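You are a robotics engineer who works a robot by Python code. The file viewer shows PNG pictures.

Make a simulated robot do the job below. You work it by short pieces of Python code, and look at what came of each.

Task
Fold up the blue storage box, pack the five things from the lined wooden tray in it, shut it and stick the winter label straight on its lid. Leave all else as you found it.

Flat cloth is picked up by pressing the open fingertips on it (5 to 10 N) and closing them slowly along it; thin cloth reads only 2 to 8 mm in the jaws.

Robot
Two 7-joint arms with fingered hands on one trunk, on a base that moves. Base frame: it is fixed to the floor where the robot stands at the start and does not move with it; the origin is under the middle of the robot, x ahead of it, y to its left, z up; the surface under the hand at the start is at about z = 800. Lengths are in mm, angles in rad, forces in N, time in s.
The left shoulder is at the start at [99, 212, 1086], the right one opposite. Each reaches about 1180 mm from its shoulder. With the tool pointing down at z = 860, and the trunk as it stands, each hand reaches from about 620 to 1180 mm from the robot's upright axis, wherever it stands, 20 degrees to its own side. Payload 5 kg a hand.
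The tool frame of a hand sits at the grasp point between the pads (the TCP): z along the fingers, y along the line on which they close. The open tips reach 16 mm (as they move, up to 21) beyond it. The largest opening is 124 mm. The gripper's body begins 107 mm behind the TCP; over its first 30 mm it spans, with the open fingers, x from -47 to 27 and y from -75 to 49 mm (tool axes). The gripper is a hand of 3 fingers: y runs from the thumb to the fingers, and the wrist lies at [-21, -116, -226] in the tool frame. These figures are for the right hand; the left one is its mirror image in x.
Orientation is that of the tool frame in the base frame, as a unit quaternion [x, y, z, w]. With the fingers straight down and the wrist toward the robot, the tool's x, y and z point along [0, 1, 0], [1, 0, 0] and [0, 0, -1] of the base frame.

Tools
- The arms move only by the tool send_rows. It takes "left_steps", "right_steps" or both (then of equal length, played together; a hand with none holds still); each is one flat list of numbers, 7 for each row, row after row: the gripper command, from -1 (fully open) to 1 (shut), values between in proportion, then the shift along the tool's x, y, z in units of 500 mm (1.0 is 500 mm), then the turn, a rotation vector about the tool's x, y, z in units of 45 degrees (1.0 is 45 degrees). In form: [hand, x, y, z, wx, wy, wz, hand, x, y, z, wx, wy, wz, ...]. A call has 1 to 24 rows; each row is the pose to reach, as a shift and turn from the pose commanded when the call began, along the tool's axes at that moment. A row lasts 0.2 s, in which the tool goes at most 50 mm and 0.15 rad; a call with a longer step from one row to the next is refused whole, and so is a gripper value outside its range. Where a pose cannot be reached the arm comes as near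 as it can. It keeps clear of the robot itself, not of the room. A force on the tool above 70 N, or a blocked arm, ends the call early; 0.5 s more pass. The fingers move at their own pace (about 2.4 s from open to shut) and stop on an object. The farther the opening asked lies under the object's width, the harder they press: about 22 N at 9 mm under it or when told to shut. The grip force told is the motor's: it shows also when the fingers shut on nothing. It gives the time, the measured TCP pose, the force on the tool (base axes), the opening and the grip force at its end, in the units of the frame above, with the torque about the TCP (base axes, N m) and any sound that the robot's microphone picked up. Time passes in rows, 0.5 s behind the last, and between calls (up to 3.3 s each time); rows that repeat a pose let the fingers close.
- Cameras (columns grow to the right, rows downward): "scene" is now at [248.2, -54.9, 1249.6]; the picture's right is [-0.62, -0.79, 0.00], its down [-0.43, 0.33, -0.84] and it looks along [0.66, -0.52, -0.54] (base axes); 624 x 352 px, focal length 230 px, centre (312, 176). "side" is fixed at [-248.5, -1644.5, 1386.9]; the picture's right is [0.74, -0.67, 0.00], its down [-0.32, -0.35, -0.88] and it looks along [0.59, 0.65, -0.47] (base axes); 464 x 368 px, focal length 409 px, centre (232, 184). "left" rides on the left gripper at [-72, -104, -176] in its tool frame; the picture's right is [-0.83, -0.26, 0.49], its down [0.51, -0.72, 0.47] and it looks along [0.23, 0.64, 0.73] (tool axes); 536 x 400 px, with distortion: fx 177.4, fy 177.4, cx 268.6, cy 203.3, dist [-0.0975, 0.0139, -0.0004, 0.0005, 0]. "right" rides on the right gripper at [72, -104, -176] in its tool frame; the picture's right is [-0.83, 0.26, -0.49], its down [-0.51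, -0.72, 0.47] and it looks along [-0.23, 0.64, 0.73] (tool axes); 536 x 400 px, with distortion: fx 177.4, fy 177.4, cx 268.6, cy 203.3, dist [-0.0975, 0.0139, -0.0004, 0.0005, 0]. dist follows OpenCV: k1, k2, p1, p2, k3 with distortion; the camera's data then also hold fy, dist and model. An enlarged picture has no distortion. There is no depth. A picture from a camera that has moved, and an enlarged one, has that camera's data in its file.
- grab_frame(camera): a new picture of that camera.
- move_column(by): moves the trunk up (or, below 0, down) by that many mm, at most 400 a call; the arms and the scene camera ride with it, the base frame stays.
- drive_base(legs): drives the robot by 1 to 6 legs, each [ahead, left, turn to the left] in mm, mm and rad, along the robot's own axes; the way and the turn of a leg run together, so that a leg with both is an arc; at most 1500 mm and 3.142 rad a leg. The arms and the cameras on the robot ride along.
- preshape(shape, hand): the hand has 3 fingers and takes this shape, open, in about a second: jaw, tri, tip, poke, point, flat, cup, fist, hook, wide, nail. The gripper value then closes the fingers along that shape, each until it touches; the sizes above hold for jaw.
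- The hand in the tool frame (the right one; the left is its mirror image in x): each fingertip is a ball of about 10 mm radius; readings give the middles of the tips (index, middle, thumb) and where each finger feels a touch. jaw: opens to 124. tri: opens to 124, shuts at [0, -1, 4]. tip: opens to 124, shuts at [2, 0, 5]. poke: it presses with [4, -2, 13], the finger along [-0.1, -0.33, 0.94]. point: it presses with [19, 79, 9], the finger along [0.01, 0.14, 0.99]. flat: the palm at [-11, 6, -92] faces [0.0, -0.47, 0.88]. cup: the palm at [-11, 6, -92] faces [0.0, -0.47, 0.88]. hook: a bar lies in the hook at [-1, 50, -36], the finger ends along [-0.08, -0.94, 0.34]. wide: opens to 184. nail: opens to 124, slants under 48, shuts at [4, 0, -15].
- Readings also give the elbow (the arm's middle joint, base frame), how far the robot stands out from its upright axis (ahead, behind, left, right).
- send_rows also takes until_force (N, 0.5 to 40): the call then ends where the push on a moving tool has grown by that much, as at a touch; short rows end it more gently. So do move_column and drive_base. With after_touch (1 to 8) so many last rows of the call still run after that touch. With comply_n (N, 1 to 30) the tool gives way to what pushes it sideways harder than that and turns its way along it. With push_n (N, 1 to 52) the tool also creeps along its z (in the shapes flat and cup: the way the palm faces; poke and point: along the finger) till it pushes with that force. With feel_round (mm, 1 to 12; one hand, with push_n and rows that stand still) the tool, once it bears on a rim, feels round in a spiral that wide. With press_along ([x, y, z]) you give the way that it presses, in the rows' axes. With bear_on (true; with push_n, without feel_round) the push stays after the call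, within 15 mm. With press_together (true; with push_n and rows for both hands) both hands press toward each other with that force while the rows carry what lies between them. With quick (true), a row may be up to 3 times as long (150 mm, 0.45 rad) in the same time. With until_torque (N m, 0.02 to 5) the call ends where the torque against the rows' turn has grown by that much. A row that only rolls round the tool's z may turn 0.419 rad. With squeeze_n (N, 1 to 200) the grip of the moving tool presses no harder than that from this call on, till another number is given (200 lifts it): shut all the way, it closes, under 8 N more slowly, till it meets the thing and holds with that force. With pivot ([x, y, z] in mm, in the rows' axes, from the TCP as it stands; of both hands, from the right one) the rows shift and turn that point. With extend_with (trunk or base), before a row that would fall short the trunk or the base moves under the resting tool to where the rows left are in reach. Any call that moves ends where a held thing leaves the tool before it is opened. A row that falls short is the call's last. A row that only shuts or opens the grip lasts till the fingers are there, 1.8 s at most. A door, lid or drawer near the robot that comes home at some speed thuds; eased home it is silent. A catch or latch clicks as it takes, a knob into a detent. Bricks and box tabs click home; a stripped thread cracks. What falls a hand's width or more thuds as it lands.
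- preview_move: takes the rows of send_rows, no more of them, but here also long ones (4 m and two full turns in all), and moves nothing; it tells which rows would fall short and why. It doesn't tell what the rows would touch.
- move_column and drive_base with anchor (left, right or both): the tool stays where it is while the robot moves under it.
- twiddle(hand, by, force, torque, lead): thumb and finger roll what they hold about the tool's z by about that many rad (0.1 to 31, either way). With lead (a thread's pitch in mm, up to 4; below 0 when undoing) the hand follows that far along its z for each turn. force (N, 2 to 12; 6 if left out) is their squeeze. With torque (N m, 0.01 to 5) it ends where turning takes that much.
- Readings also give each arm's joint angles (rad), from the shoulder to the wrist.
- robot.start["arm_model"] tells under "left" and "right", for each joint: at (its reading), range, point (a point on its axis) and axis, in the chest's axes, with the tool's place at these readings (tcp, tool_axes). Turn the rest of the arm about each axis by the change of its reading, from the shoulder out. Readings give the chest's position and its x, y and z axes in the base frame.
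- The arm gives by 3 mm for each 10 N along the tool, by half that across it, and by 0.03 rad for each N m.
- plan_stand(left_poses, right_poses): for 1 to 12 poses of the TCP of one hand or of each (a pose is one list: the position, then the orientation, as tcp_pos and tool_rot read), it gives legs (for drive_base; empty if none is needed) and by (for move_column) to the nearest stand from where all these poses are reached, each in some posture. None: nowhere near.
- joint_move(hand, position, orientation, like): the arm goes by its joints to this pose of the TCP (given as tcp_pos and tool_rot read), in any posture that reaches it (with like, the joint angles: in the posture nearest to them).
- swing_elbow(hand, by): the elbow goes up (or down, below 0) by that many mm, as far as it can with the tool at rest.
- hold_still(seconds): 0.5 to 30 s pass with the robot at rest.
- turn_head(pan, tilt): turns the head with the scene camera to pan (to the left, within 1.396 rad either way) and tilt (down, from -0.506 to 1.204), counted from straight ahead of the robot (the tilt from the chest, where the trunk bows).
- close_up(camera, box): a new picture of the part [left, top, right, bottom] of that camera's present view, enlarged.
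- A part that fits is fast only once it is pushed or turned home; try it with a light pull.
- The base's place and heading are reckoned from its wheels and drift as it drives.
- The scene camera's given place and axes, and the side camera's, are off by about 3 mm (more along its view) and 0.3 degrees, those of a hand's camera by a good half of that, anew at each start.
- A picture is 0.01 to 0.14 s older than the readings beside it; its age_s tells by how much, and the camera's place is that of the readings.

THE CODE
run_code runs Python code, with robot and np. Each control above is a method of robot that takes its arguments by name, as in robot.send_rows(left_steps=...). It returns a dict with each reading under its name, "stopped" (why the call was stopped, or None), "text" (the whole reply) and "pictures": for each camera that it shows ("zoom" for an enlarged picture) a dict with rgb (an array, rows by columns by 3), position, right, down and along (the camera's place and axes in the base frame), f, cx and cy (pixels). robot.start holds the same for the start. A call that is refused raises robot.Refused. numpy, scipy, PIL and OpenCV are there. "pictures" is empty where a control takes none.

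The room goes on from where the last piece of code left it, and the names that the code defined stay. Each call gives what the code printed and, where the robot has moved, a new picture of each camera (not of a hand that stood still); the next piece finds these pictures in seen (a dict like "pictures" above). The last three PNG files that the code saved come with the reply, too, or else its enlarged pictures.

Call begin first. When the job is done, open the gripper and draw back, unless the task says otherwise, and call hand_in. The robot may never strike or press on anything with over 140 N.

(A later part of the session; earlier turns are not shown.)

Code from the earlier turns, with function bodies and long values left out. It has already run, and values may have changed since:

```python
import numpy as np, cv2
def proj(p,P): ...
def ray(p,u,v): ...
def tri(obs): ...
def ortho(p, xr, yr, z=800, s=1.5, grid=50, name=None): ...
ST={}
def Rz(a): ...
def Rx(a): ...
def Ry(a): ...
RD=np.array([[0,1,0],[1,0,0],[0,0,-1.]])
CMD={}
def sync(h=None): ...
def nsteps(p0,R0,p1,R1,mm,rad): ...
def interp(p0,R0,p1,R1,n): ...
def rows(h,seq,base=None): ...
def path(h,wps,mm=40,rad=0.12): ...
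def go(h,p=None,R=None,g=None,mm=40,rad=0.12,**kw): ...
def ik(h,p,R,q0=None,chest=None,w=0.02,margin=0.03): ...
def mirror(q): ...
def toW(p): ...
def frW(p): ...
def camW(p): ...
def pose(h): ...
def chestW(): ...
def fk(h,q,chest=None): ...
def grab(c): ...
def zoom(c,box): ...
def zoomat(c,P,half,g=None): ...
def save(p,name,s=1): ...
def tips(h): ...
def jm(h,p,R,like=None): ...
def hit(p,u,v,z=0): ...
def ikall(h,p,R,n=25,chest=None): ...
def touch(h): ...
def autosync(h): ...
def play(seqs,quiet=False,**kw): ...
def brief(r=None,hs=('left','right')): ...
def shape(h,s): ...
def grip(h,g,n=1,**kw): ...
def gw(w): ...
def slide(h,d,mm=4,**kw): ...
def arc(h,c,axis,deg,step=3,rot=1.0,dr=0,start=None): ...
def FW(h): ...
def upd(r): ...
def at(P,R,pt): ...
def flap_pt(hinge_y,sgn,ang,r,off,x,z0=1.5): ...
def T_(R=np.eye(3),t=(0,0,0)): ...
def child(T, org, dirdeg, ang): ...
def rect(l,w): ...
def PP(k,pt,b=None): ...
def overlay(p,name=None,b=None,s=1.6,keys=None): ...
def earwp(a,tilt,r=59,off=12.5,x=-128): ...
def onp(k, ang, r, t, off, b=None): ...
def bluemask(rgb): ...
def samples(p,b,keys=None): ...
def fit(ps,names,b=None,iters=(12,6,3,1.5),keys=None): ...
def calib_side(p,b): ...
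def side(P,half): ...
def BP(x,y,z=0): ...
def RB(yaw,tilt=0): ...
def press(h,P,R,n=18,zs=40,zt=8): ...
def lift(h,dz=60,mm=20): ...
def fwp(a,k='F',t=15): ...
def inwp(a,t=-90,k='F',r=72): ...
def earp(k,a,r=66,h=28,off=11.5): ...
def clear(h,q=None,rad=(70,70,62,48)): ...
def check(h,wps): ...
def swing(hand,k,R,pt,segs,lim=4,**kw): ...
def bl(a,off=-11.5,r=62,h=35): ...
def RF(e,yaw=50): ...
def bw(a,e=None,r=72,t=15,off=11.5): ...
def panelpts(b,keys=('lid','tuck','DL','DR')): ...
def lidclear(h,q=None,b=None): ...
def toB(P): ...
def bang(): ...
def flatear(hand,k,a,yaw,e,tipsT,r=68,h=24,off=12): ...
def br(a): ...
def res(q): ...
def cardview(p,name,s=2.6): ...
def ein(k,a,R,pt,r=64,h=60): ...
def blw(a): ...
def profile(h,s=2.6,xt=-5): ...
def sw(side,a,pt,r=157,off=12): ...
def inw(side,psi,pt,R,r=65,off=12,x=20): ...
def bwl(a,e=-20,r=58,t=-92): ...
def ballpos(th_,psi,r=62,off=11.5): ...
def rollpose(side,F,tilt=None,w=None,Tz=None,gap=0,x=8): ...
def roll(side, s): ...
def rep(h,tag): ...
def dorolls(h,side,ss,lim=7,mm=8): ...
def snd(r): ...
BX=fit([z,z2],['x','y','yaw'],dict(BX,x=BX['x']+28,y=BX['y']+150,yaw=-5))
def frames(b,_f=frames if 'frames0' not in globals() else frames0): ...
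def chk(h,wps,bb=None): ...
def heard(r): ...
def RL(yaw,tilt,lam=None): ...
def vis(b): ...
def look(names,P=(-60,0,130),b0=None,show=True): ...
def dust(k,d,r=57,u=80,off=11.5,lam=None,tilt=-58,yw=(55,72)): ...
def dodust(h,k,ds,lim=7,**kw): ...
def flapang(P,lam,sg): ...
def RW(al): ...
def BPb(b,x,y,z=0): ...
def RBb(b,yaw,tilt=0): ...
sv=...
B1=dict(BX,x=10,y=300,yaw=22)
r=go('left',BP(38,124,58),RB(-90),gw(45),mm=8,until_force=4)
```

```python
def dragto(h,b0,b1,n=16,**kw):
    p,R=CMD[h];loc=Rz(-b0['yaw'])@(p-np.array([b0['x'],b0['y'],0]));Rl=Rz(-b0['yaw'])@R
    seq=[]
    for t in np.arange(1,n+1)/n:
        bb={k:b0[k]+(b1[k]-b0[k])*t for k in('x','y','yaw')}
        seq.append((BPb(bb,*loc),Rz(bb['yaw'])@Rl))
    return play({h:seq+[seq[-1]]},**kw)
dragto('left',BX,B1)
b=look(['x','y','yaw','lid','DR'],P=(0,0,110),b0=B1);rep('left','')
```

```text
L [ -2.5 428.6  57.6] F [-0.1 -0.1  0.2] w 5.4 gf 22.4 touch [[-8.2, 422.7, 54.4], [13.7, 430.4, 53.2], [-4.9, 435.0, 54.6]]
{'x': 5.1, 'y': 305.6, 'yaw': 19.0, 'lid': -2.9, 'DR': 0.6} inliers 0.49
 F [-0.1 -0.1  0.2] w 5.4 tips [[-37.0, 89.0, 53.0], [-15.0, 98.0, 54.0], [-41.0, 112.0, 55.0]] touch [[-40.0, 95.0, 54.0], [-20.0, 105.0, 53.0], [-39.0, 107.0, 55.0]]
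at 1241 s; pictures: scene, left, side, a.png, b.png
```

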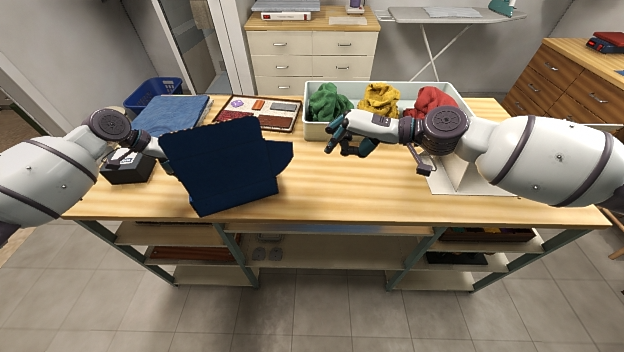

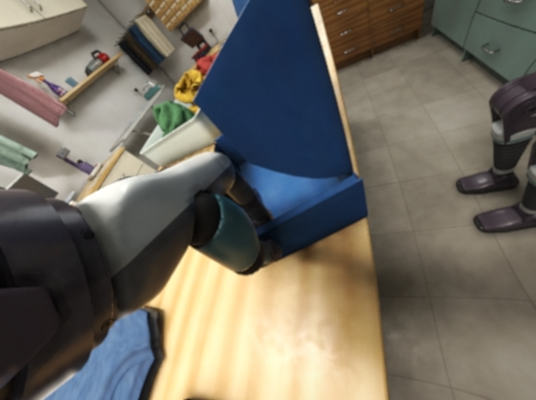

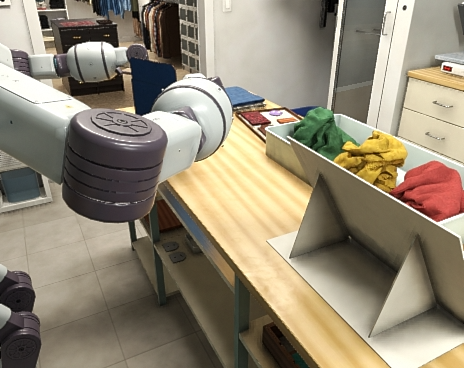

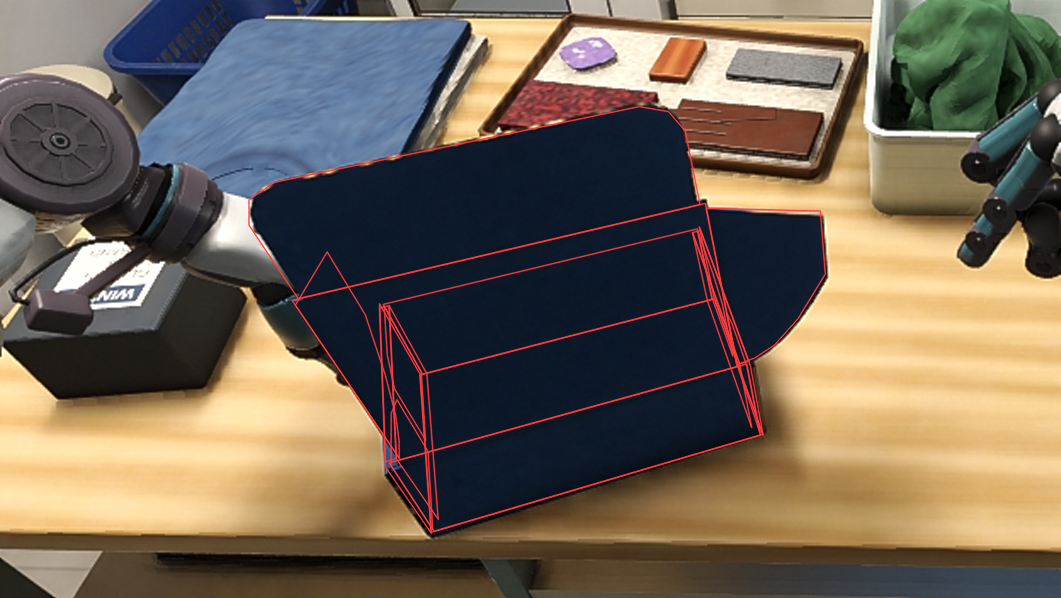

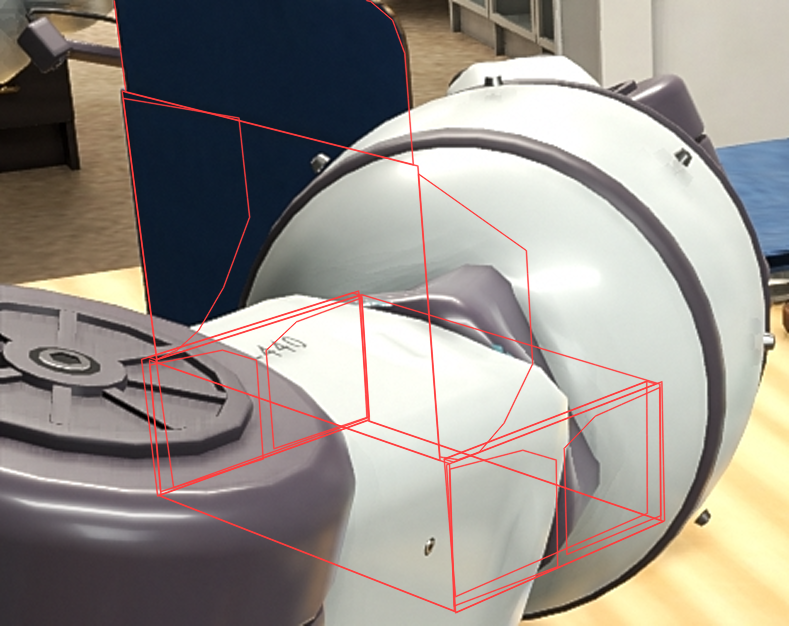

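```python
BX.update(b)
grip('left',gw(45),2,quiet=True);sync('left')
slide('left',[0,0,62],mm=15,quiet=True)
Rh=RB(-100,-1)
go('left',BP(30,50,122),Rh,gw(62),mm=15,quiet=True)
r=press('left',BP(30,50),Rh,n=28,zs=60);rep('left','hold');print(lidclear('left'))
w=dust('DR',-22,u=64,r=56)
wps=[(w[0]+Rz(BX['yaw'])@[-15,-45,10],w[1]),w]
chk('right',wps)
play({'right':path('right',wps,mm=15,rad=0.1)})
b=look(['x','y','yaw','lid','DR'],P=(0,-40,110))
```

```text
L [ 18.  355.7  19.7] F [-1.1  1.  26.4] w 61.7 gf 0.0 touch [[10.8, 311.6, 4.0], None, [6.0, 402.5, 3.9]]
hold F [-0.9  0.8 23.1] w 61.7 tips [[15.0, 11.0, 15.0], [39.0, 5.0, 15.0], [38.0, 90.0, 14.0]] touch [[9.0, 9.0, 4.0], None, [34.0, 97.0, 4.0]]
{'upper': 292, 'fore': 20, 'wrist': 51, 'palm': 25, 'cam': 28}
[-44.  53. 160.] err 0 {'stand': 87, 'bin': 251, 'table': 106, 'disp': 736} {'upper': 607, 'fore': 229, 'wrist': 253, 'palm': 100, 'cam': 245} [ 1.04  0.78 -0.94  1.77  2.7  -0.56 -1.75]
[-44. 100. 150.] err 0 {'stand': 117, 'bin': 251, 'table': 96, 'disp': 690} {'upper': 587, 'fore': 184, 'wrist': 208, 'palm': 59, 'cam': 209} [ 1.06  0.71 -0.98  1.76  2.67 -0.5  -1.75]
R [-44.6  99.9 151.8] F [-0.3  0.5 -0.7] w 0.0 gf 0.0 touch None
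{'x': 5.0, 'y': 304.3, 'yaw': 19.3, 'lid': -3.1, 'DR': 4.8} inliers 0.64
at 1256 s; pictures: scene, right, left, side, a.png, b.png
```

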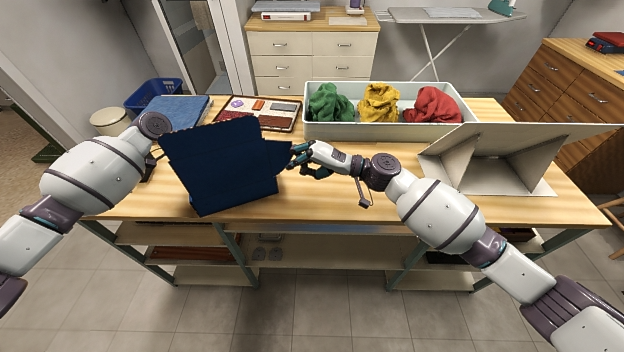

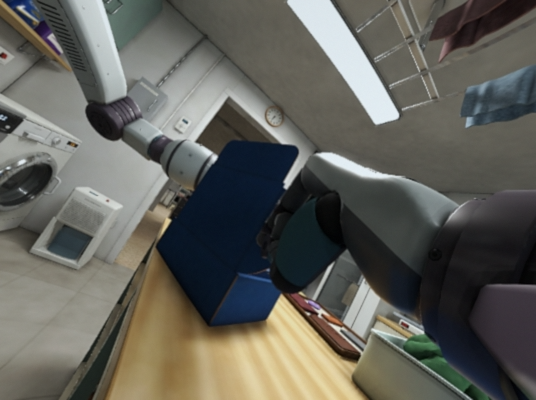

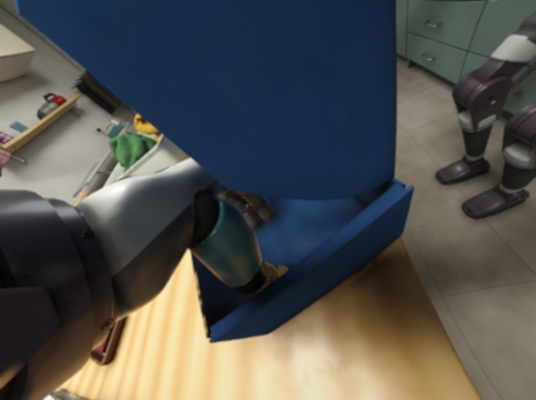

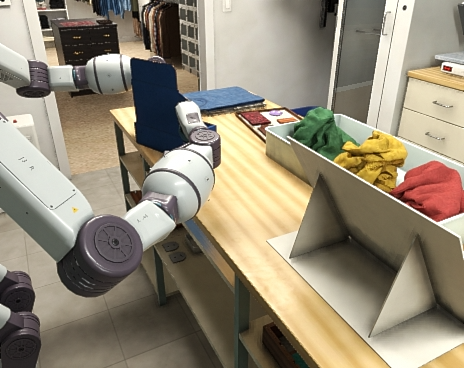

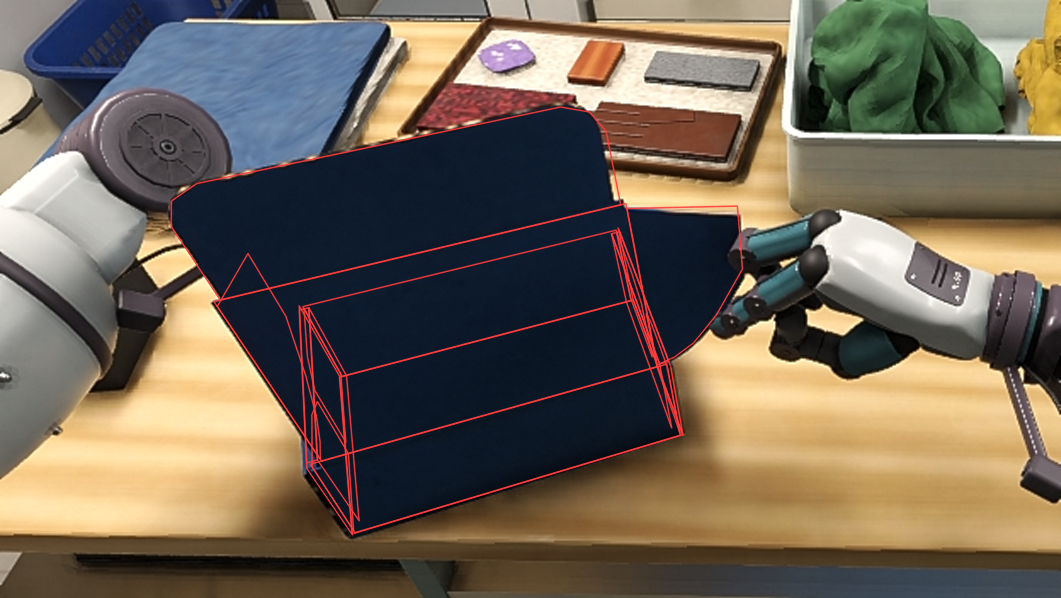

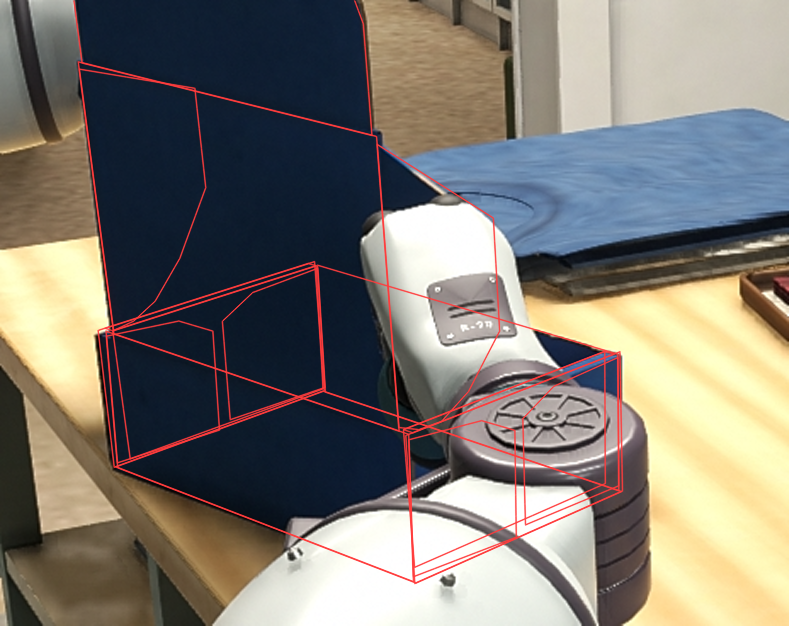

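```python
BX.update(x=b['x'],y=b['y'],yaw=b['yaw'],lid=-3.5)
dodust('right','DR',[-10,5,20,35],r=60,u=68,yw=(45,72))
b=look(['lid','DR'],P=(0,-40,110),b0=dict(BX,DR=25,lid=3))
```

```text
-10 F [-0.3  0.8 -0.8] tip [-105. -178.  151.] touch [] []
5 F [-0.5  0.2  0.4] tip [ -88. -179.  152.] touch [] []
20 F [-1.  -1.  -0.6] tip [ -73. -178.  154.] touch [[-61.0, -176.0, 151.0], None, None] []
35 F [-1.7 -2.4  0.7] tip [ -57. -174.  154.] touch [[-46.0, -171.0, 152.0], None, None] []
{'lid': 8.9, 'DR': 22.5} inliers 0.61
at 1260 s; pictures: scene, right, side, a.png, b.png
```

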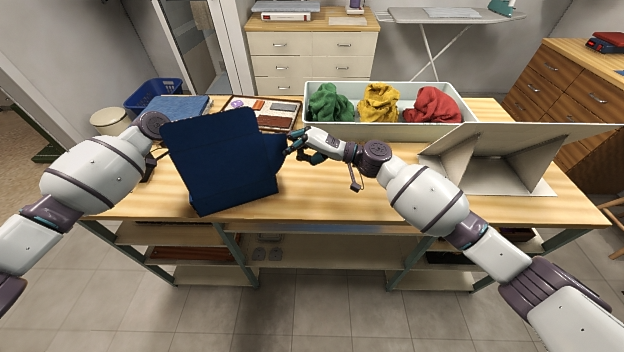

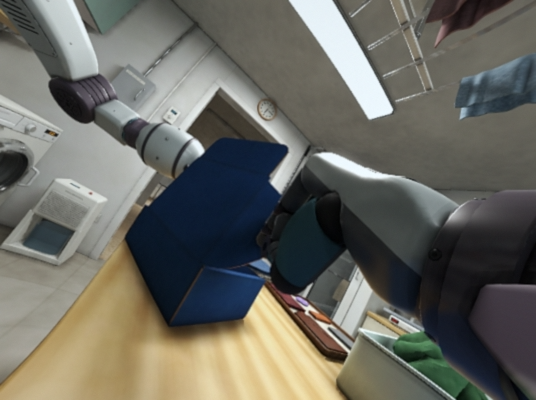

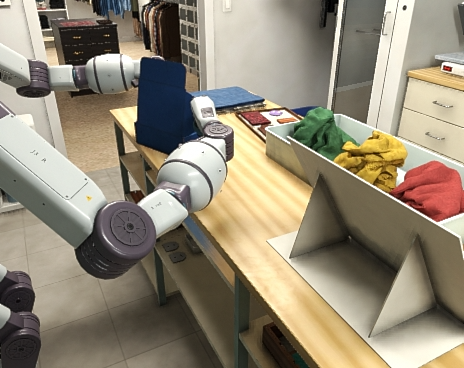

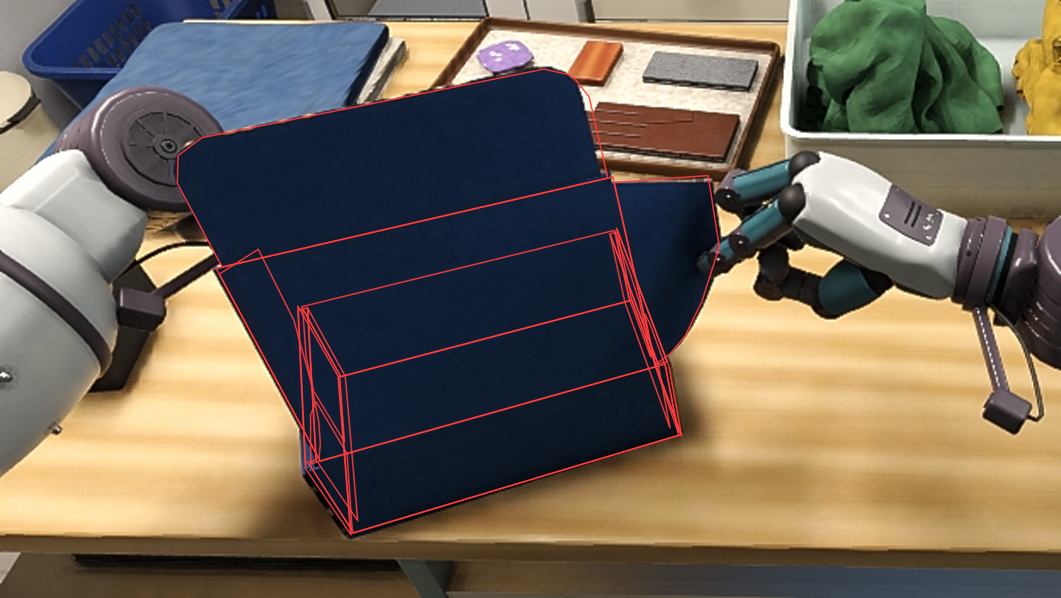

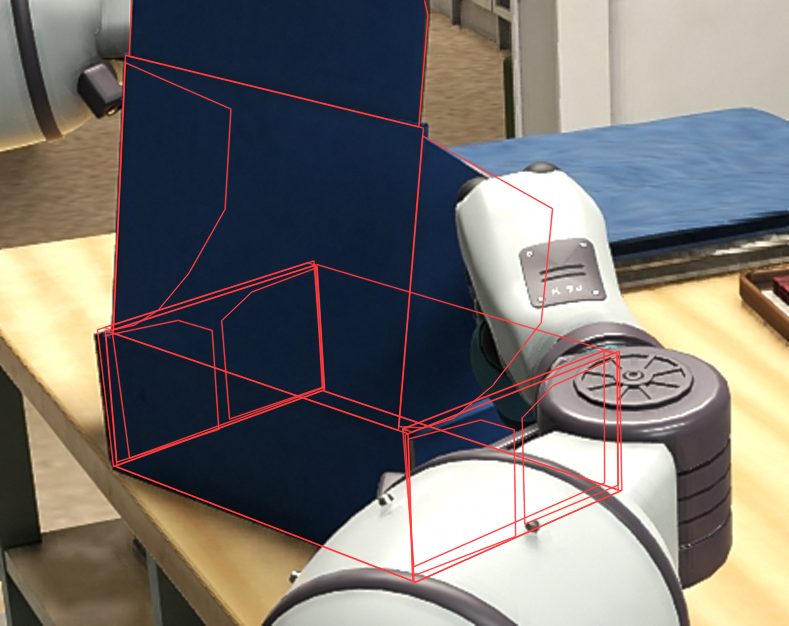

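```python
dodust('right','DR',[40,52,64],r=60,u=70,yw=(45,72),lam=1)
b=look(['lid','DR'],P=(0,-40,110),b0=dict(BX,DR=55,lid=9));rep('left','hold')
```

```text
40 F [-2.4 -1.8 -0.4] tip [ -48. -173.  153.] touch [[-36.0, -170.0, 151.0], None, None] []
52 F [-0.6 -2.7  1.7] tip [ -36. -164.  154.] touch [[-25.0, -161.0, 152.0], None, None] []
64 F [-1.2 -2.5 -0.5] tip [ -26. -156.  153.] touch [[-25.0, -145.0, 151.0], None, None] []
{'lid': 10.4, 'DR': 57.2} inliers 0.61
hold F [-0.5  1.8 29.4] w 62.1 tips [[16.0, 10.0, 14.0], [39.0, 6.0, 14.0], [39.0, 91.0, 16.0]] touch [[10.0, 8.0, 3.0], [34.0, 9.0, 3.0], [35.0, 98.0, 3.0]]
at 1264 s; pictures: scene, right, side, a.png, b.png
```

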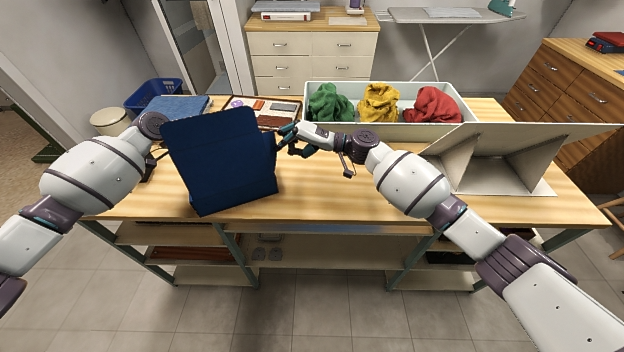

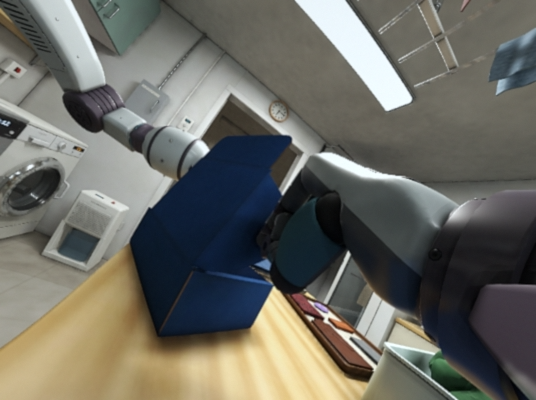

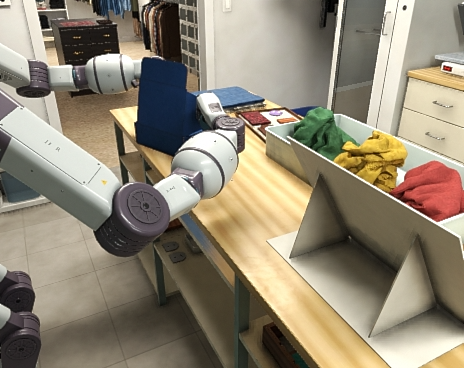

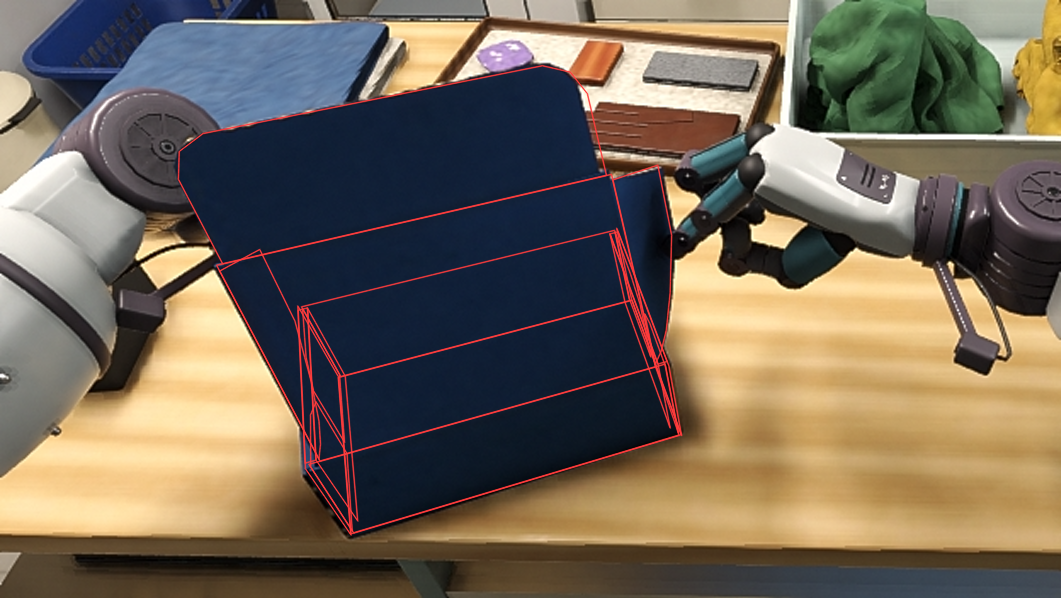

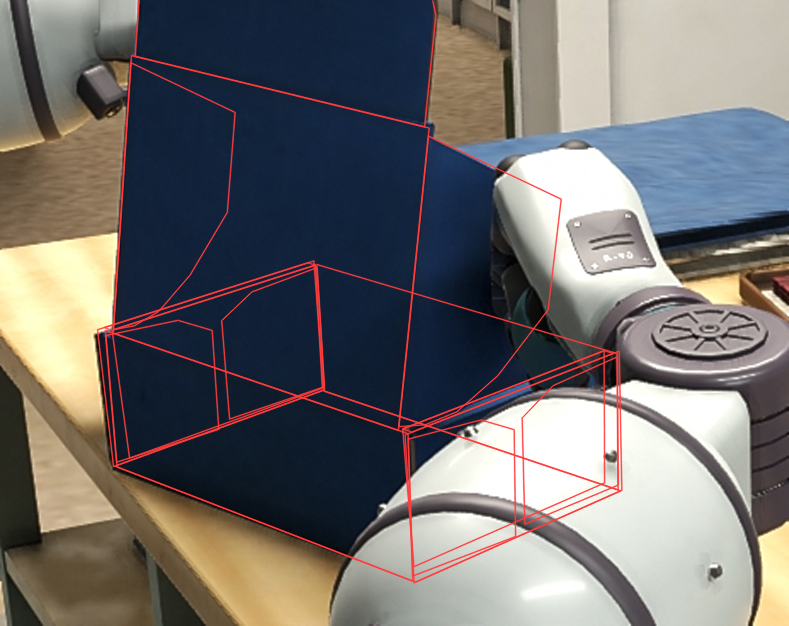

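```python
ok=dodust('right','DR',[70,80,90,100,110],r=54,u=80,yw=(45,72),lam=0)
b=look(['lid'],P=(0,-40,110),b0=dict(BX,DR=105,lid=4));print(flapang(touch('right')[0],b['lid'],-1))
```

```text
70 F [ 0.5 -3.  -0.3] tip [ -28. -149.  164.] touch [[-26.0, -139.0, 161.0], None, None] []
80 F [ 0.6 -3.4 -0.3] tip [ -25. -139.  164.] touch [[-24.0, -128.0, 162.0], None, None] []
90 F [ 0.2 -1.4  0.7] tip [ -21. -131.  165.] touch [[-20.0, -118.0, 162.0], None, None] []
100 F [ 0.2 -1.1  1. ] tip [ -25. -125.  160.] touch [[-23.0, -113.0, 156.0], None, None] []
110 F [ 0.7 -1.5 -0.3] tip [ -26. -116.  160.] touch [[-26.0, -104.0, 154.0], None, None] []
{'lid': 1.2} inliers 0.64
(np.float64(105.0), np.float64(56.6))
at 1270 s; pictures: scene, right, side, a.png, b.png
```

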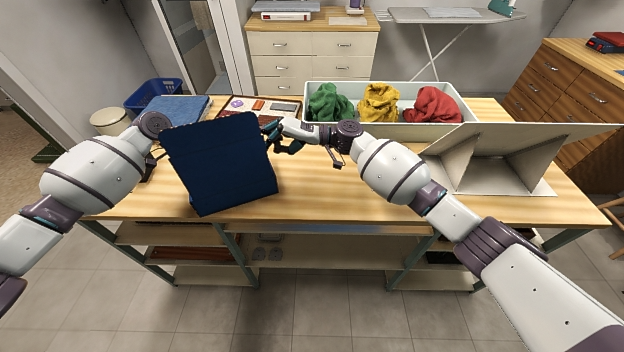

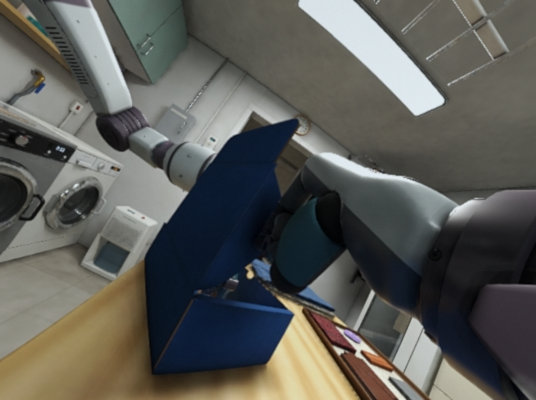

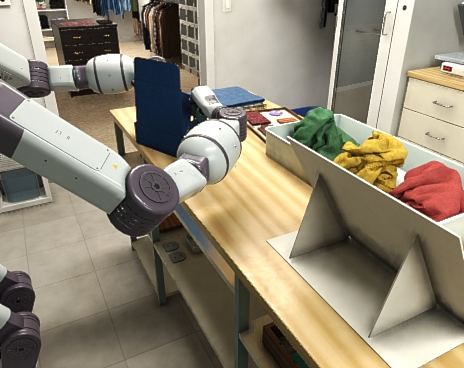

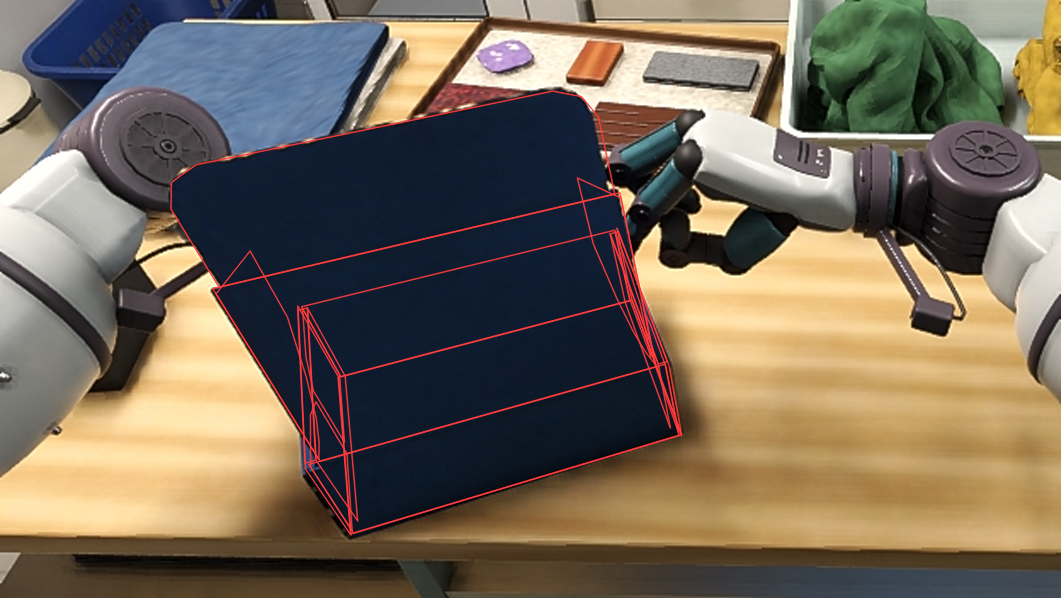

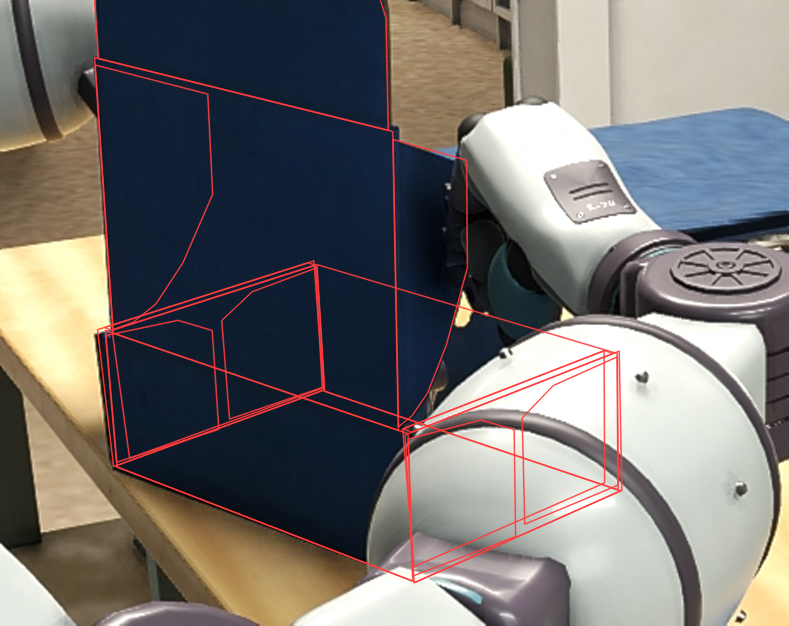

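```python
print(ST['right_joint angles'])
ok=dodust('right','DR',[120,130,138],r=54,u=82,yw=(45,66),lam=-3)
b=look(['lid'],P=(0,-40,110),b0=dict(BX,DR=128,lid=-3),show=False);print(flapang(touch('right')[0],b['lid'],-1))
ok=dodust('right','DR',[120,108,103,99,95,91,75],r=54,u=82,yw=(45,66),lam=-3)
b=look(['lid','DR'],P=(0,-40,110),b0=dict(BX,DR=95,lid=-3))
```

```text
[1.199, 0.414, -0.927, 1.393, 2.436, -0.841, -1.531]
120 F [ 1.1 -1.6  0.3] tip [ -33. -107.  165.] touch [[-31.0, -97.0, 160.0], None, None] []
130 F [ 0.8 -1.3 -0.8] tip [-34. -97. 165.] touch [[-37.0, -87.0, 164.0], None, None] []
138 F [ 0.9 -1.8 -0.3] tip [-38. -91. 165.] touch [[-44.0, -84.0, 165.0], None, None] []
{'lid': -5.7} inliers 0.64
(np.float64(126.4), np.float64(57.6))
120 F [ 1.1 -0.3  0.3] tip [ -27. -103.  169.] touch [[-26.0, -89.0, 167.0], None, None] []
108 F [ 1.1 -1.  -0.1] tip [ -28. -112.  167.] touch [[-25.0, -101.0, 165.0], None, None] []
103 F [0.1 0.  0.3] tip [ -25. -118.  171.] touch [[-23.0, -104.0, 169.0], None, None] []
99 F [-0.8 -0.9  0.2] tip [ -27. -123.  169.] touch [[-25.0, -110.0, 166.0], None, None] []
95 F [ 0.1 -0.4 -0.1] tip [ -27. -127.  169.] touch [] []
91 F [-0.5 -0.4 -0.3] tip [ -27. -128.  166.] touch [] []
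75 F [ 0.4 -0.1  0.8] tip [ -34. -146.  168.] touch [] []
{'lid': -3.9, 'DR': 100.7} inliers 0.62
at 1279 s; pictures: scene, right, side, a.png, b.png
```

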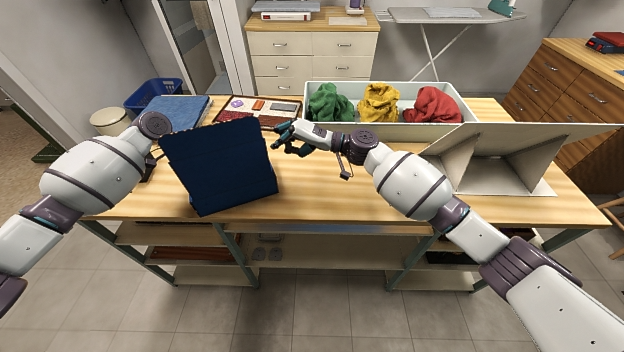

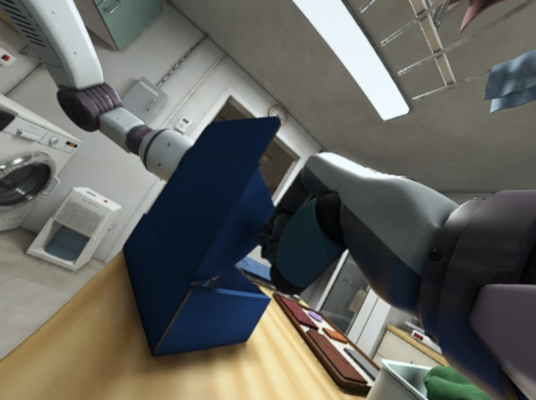

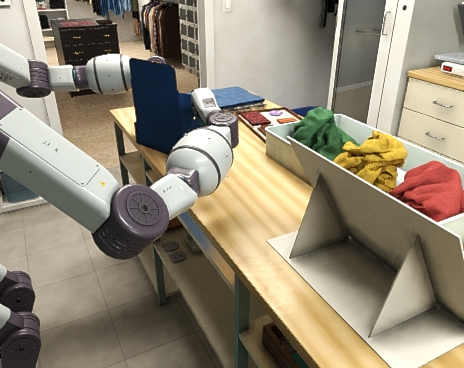

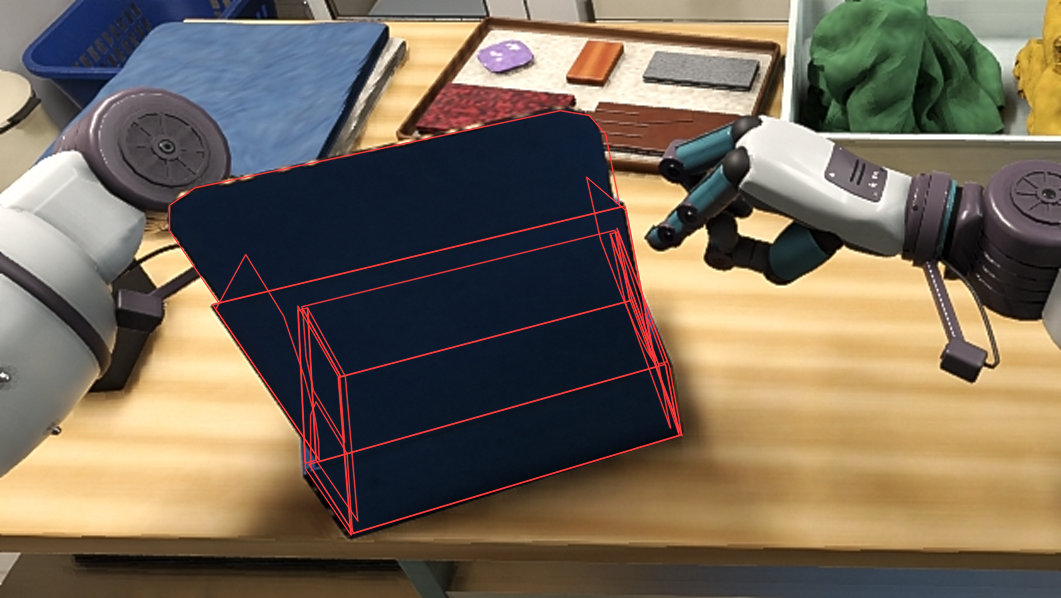

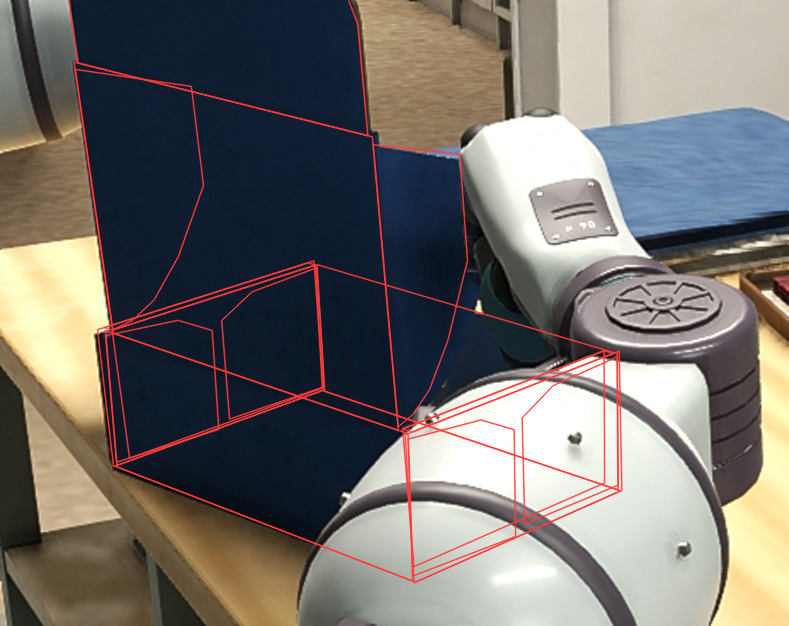

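```python
BX.update(DR=98,lid=-4)
Rp=Rz(60)@RD@Rx(-35)
wps=[(CMD['right'][0]+Rz(BX['yaw'])@[0,-60,30],CMD['right'][1]),(np.array([-90,-110,300.]),Rp)]
B2=dict(BX,x=35,y=205,yaw=88)
chk('right',wps,B2)
play({'right':path('right',wps,mm=25,rad=0.1)})
p,R=pose('left');loc=toB(p)
chk('left',[(BPb(dict(x=20,y=250,yaw=54),*loc),Rz(54-BX['yaw'])@R)],dict(BX,x=20,y=250,yaw=54))
chk('left',[(BPb(B2,*loc),Rz(88-BX['yaw'])@R)],B2)
```

```text
[ 45.  90. 199.] err 0 {'stand': 71, 'bin': 156, 'table': 131, 'disp': 691} {'upper': 503, 'fore': 210, 'wrist': 234, 'palm': 79, 'cam': 191} [ 1.14  0.57 -0.83  1.53  2.45 -0.71 -1.51]
[ -90. -110.  300.] err 0 {'stand': 135, 'bin': 410, 'table': 348, 'disp': 911} {'upper': 585, 'fore': 389, 'wrist': 413, 'palm': 258, 'cam': 376} [ 1.53  1.29 -1.2   2.14  2.07 -0.41 -0.68]
R [ -91.4 -109.7  300. ] F [-0.9  0.6  0.5] w 0.0 gf 0.0 touch None
[ -1. 304.  19.] err 0 {'stand': 669, 'bin': 375, 'table': 166, 'disp': 208} {'upper': 392, 'fore': 27, 'wrist': 51, 'palm': 27, 'cam': 26} [ 0.94  0.9  -0.66  1.78  1.15 -1.03 -0.23]
[-13. 238.  19.] err 0 {'stand': 531, 'bin': 342, 'table': 161, 'disp': 300} {'upper': 440, 'fore': 27, 'wrist': 51, 'palm': 27, 'cam': 26} [ 0.88  0.75 -0.67  1.97  0.53 -1.26  0.61]
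at 1283 s; pictures: scene, right, side
```

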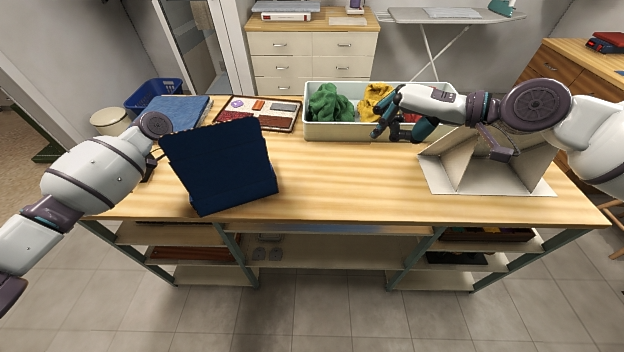

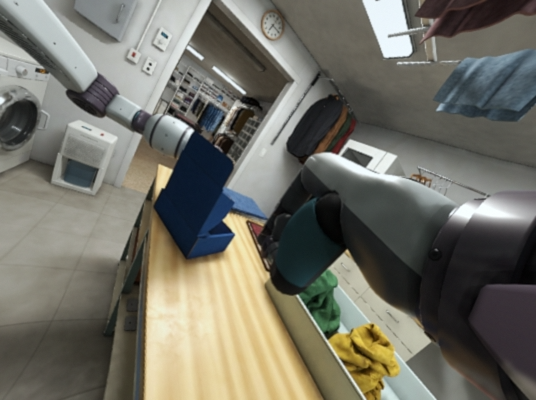

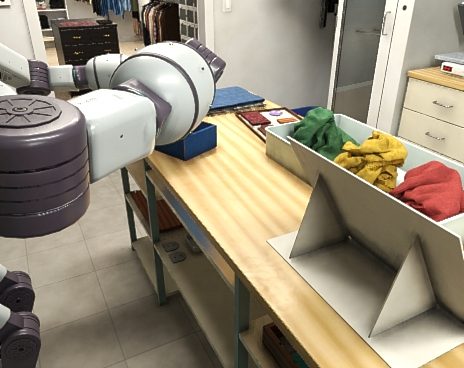

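```python
sync('left')
Bm=dict(BX,x=35,y=255,yaw=50)
r=dragto('left',BX,Bm,n=18,push_n=12,bear_on=True)
BX.update(x=35,y=255,yaw=50)
b=look(['x','y','yaw','lid'],P=(0,0,110));BX.update(b);rep('left','')
```

```text
L [ 17.5 311.4  18.6] F [-0.5  3.4 12.6] w 61.9 gf 0.1 touch [None, None, [-16.8, 343.8, 2.1]]
{'x': 34.6, 'y': 284.1, 'yaw': 61.1, 'lid': 1.9} inliers 0.20
 F [-0.5  3.4 12.6] w 61.9 tips [[-4.0, -4.0, 14.0], [19.0, -13.0, 14.0], [35.0, 69.0, 15.0]] touch [None, None, [32.0, 76.0, 2.0]]
at 1287 s; pictures: scene, left, side, a.png, b.png
```

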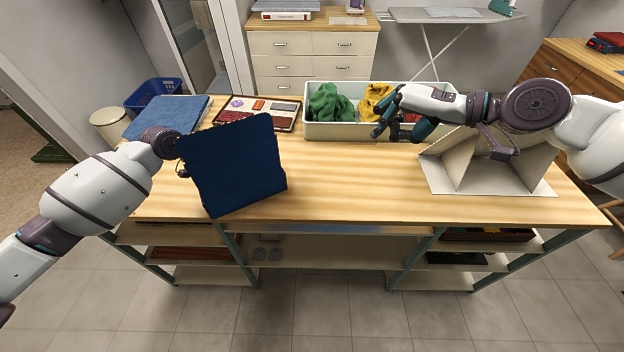

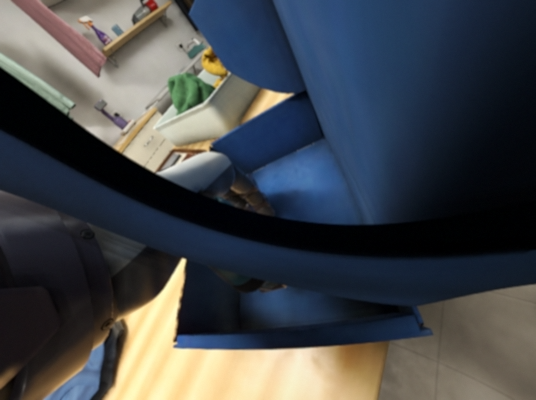

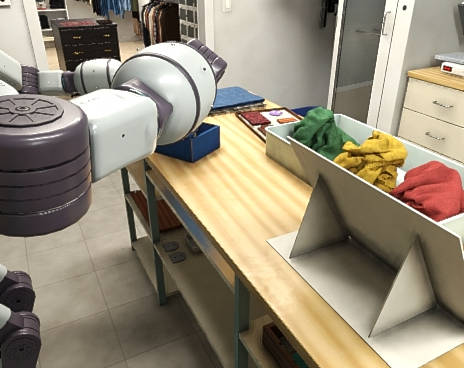

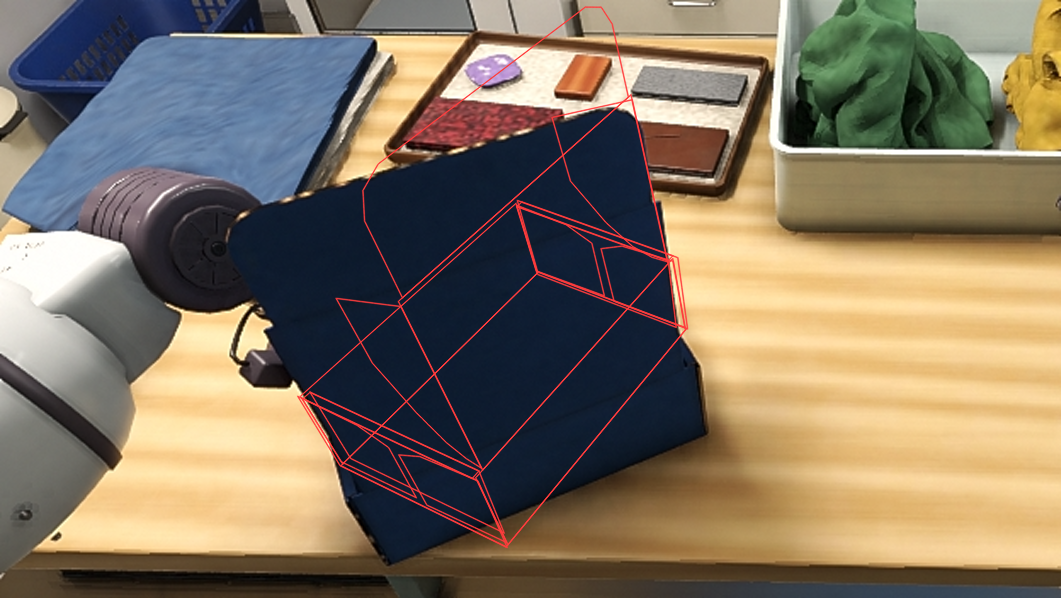

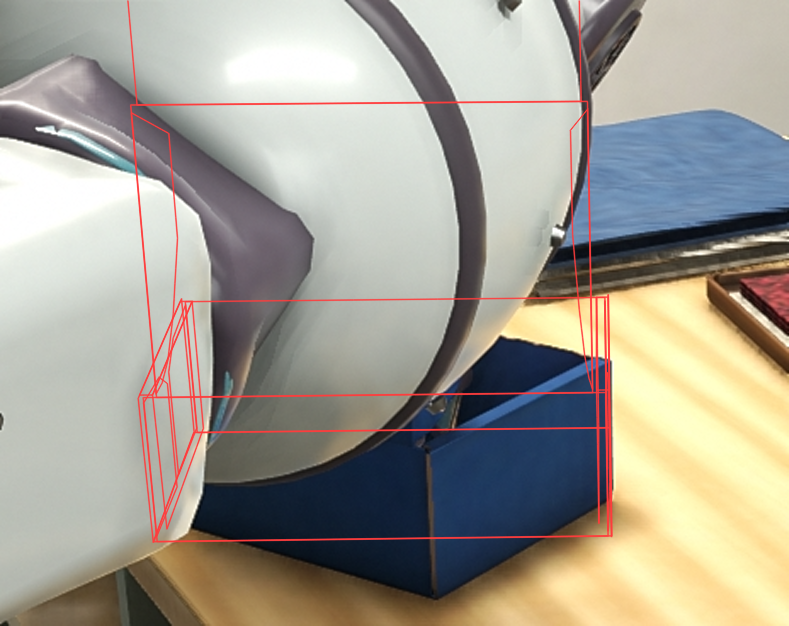

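```python
b=look(['x','y','yaw','lid'],P=(0,0,110),b0=dict(BX,x=20,y=260,yaw=27,lid=-4));BX.update(b);rep('left','');print(lidclear('left'))
```

```text
{'x': 3.3, 'y': 279.2, 'yaw': 26.2, 'lid': -3.7} inliers 0.57
 F [-0.5  3.4 12.6] w 61.9 tips [[30.0, -15.0, 14.0], [53.0, -9.0, 14.0], [20.0, 68.0, 15.0]] touch [None, None, [13.0, 72.0, 2.0]]
{'upper': 332, 'fore': -11, 'wrist': 12, 'palm': 4, 'cam': -20}
at 1287 s; pictures: a.png, b.png
```

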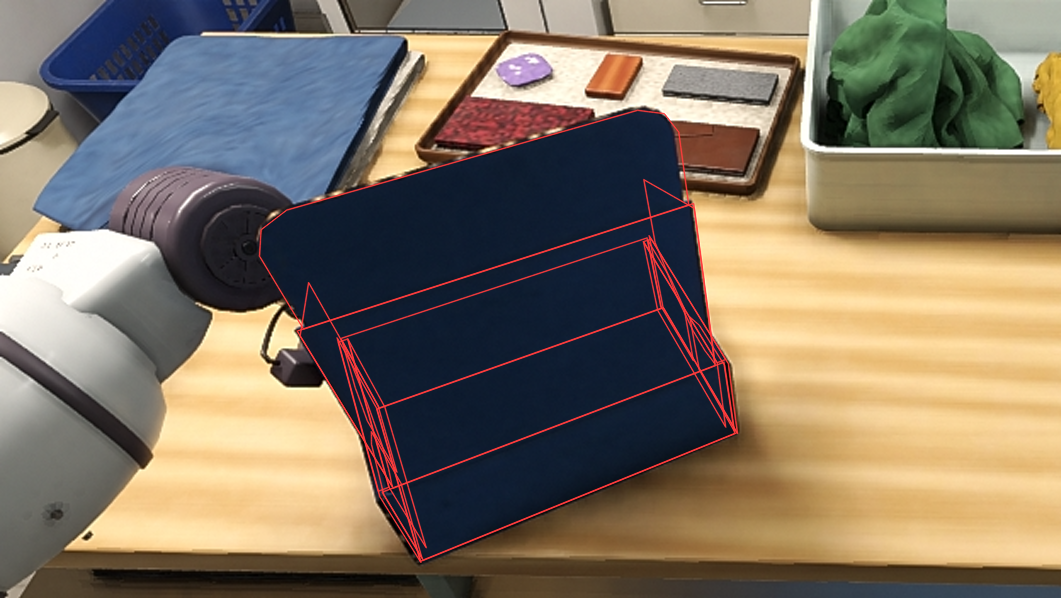

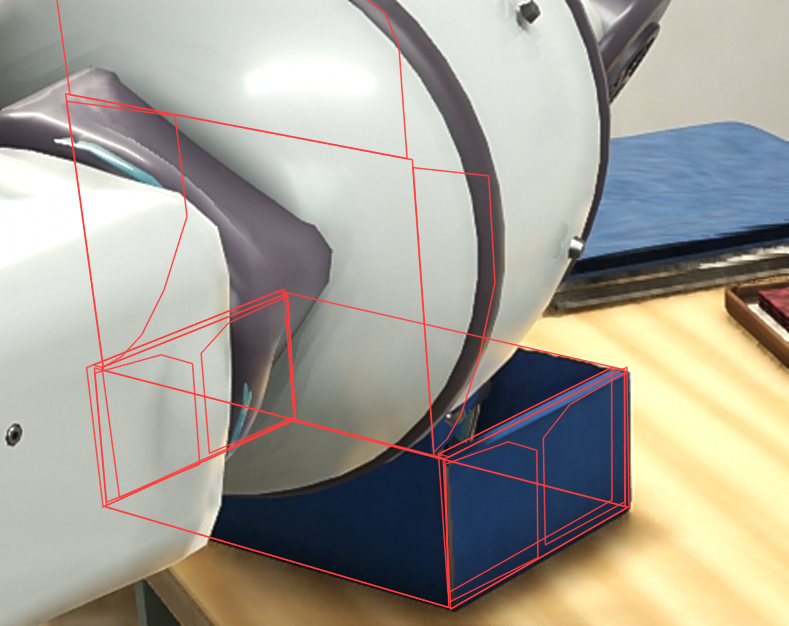

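```python
sync('left');slide('left',[0,0,14],mm=6,quiet=True);sync('left')
go('left',BP(36,42,34),RB(-96,0),mm=5,rad=0.06,quiet=True);rep('left','');print(lidclear('left'))
go('left',BP(38,48,122),RB(-94,0),gw(45),mm=15,quiet=True)
go('left',BP(38,124,125),RB(-90,0),gw(45),mm=15,quiet=True)
b=look(['x','y','yaw','lid'],P=(0,0,110),show=False);BX.update(b)
go('left',BP(38,124,110),RB(-90,0),gw(45),mm=15,quiet=True)
r=go('left',BP(38,124,58),RB(-90),gw(45),mm=8,until_force=4);rep('left','straddle')
if not r['stopped']:
    grip('left',1.0,2,quiet=True);rep('left','pinch')
```

```text
F [ 0.8  0.2 -0.1] w 62.5 tips [[23.0, 2.0, 29.0], [47.0, -1.0, 29.0], [39.0, 84.0, 30.0]] touch []
{'upper': 317, 'fore': 24, 'wrist': 50, 'palm': 28, 'cam': 15}
{'x': 2.9, 'y': 276.0, 'yaw': 27.5, 'lid': -3.4} inliers 0.54
L [-20.6 396.   57.5] F [ 0.3 -0.4  0.7] w 44.5 gf 0.0 touch None
straddle F [ 0.3 -0.4  0.7] w 44.5 tips [[28.0, 90.0, 53.0], [52.0, 90.0, 52.0], [37.0, 155.0, 53.0]] touch []
pinch F [-0.2  0.1  0.2] w 6.5 tips [[29.0, 110.0, 53.0], [53.0, 110.0, 53.0], [37.0, 135.0, 54.0]] touch [[29.0, 117.0, 53.0], [52.0, 117.0, 53.0], [37.0, 126.0, 54.0]]
at 1299 s; pictures: scene, left, side, 1143_zoom.png, 1145_zoom.png
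```

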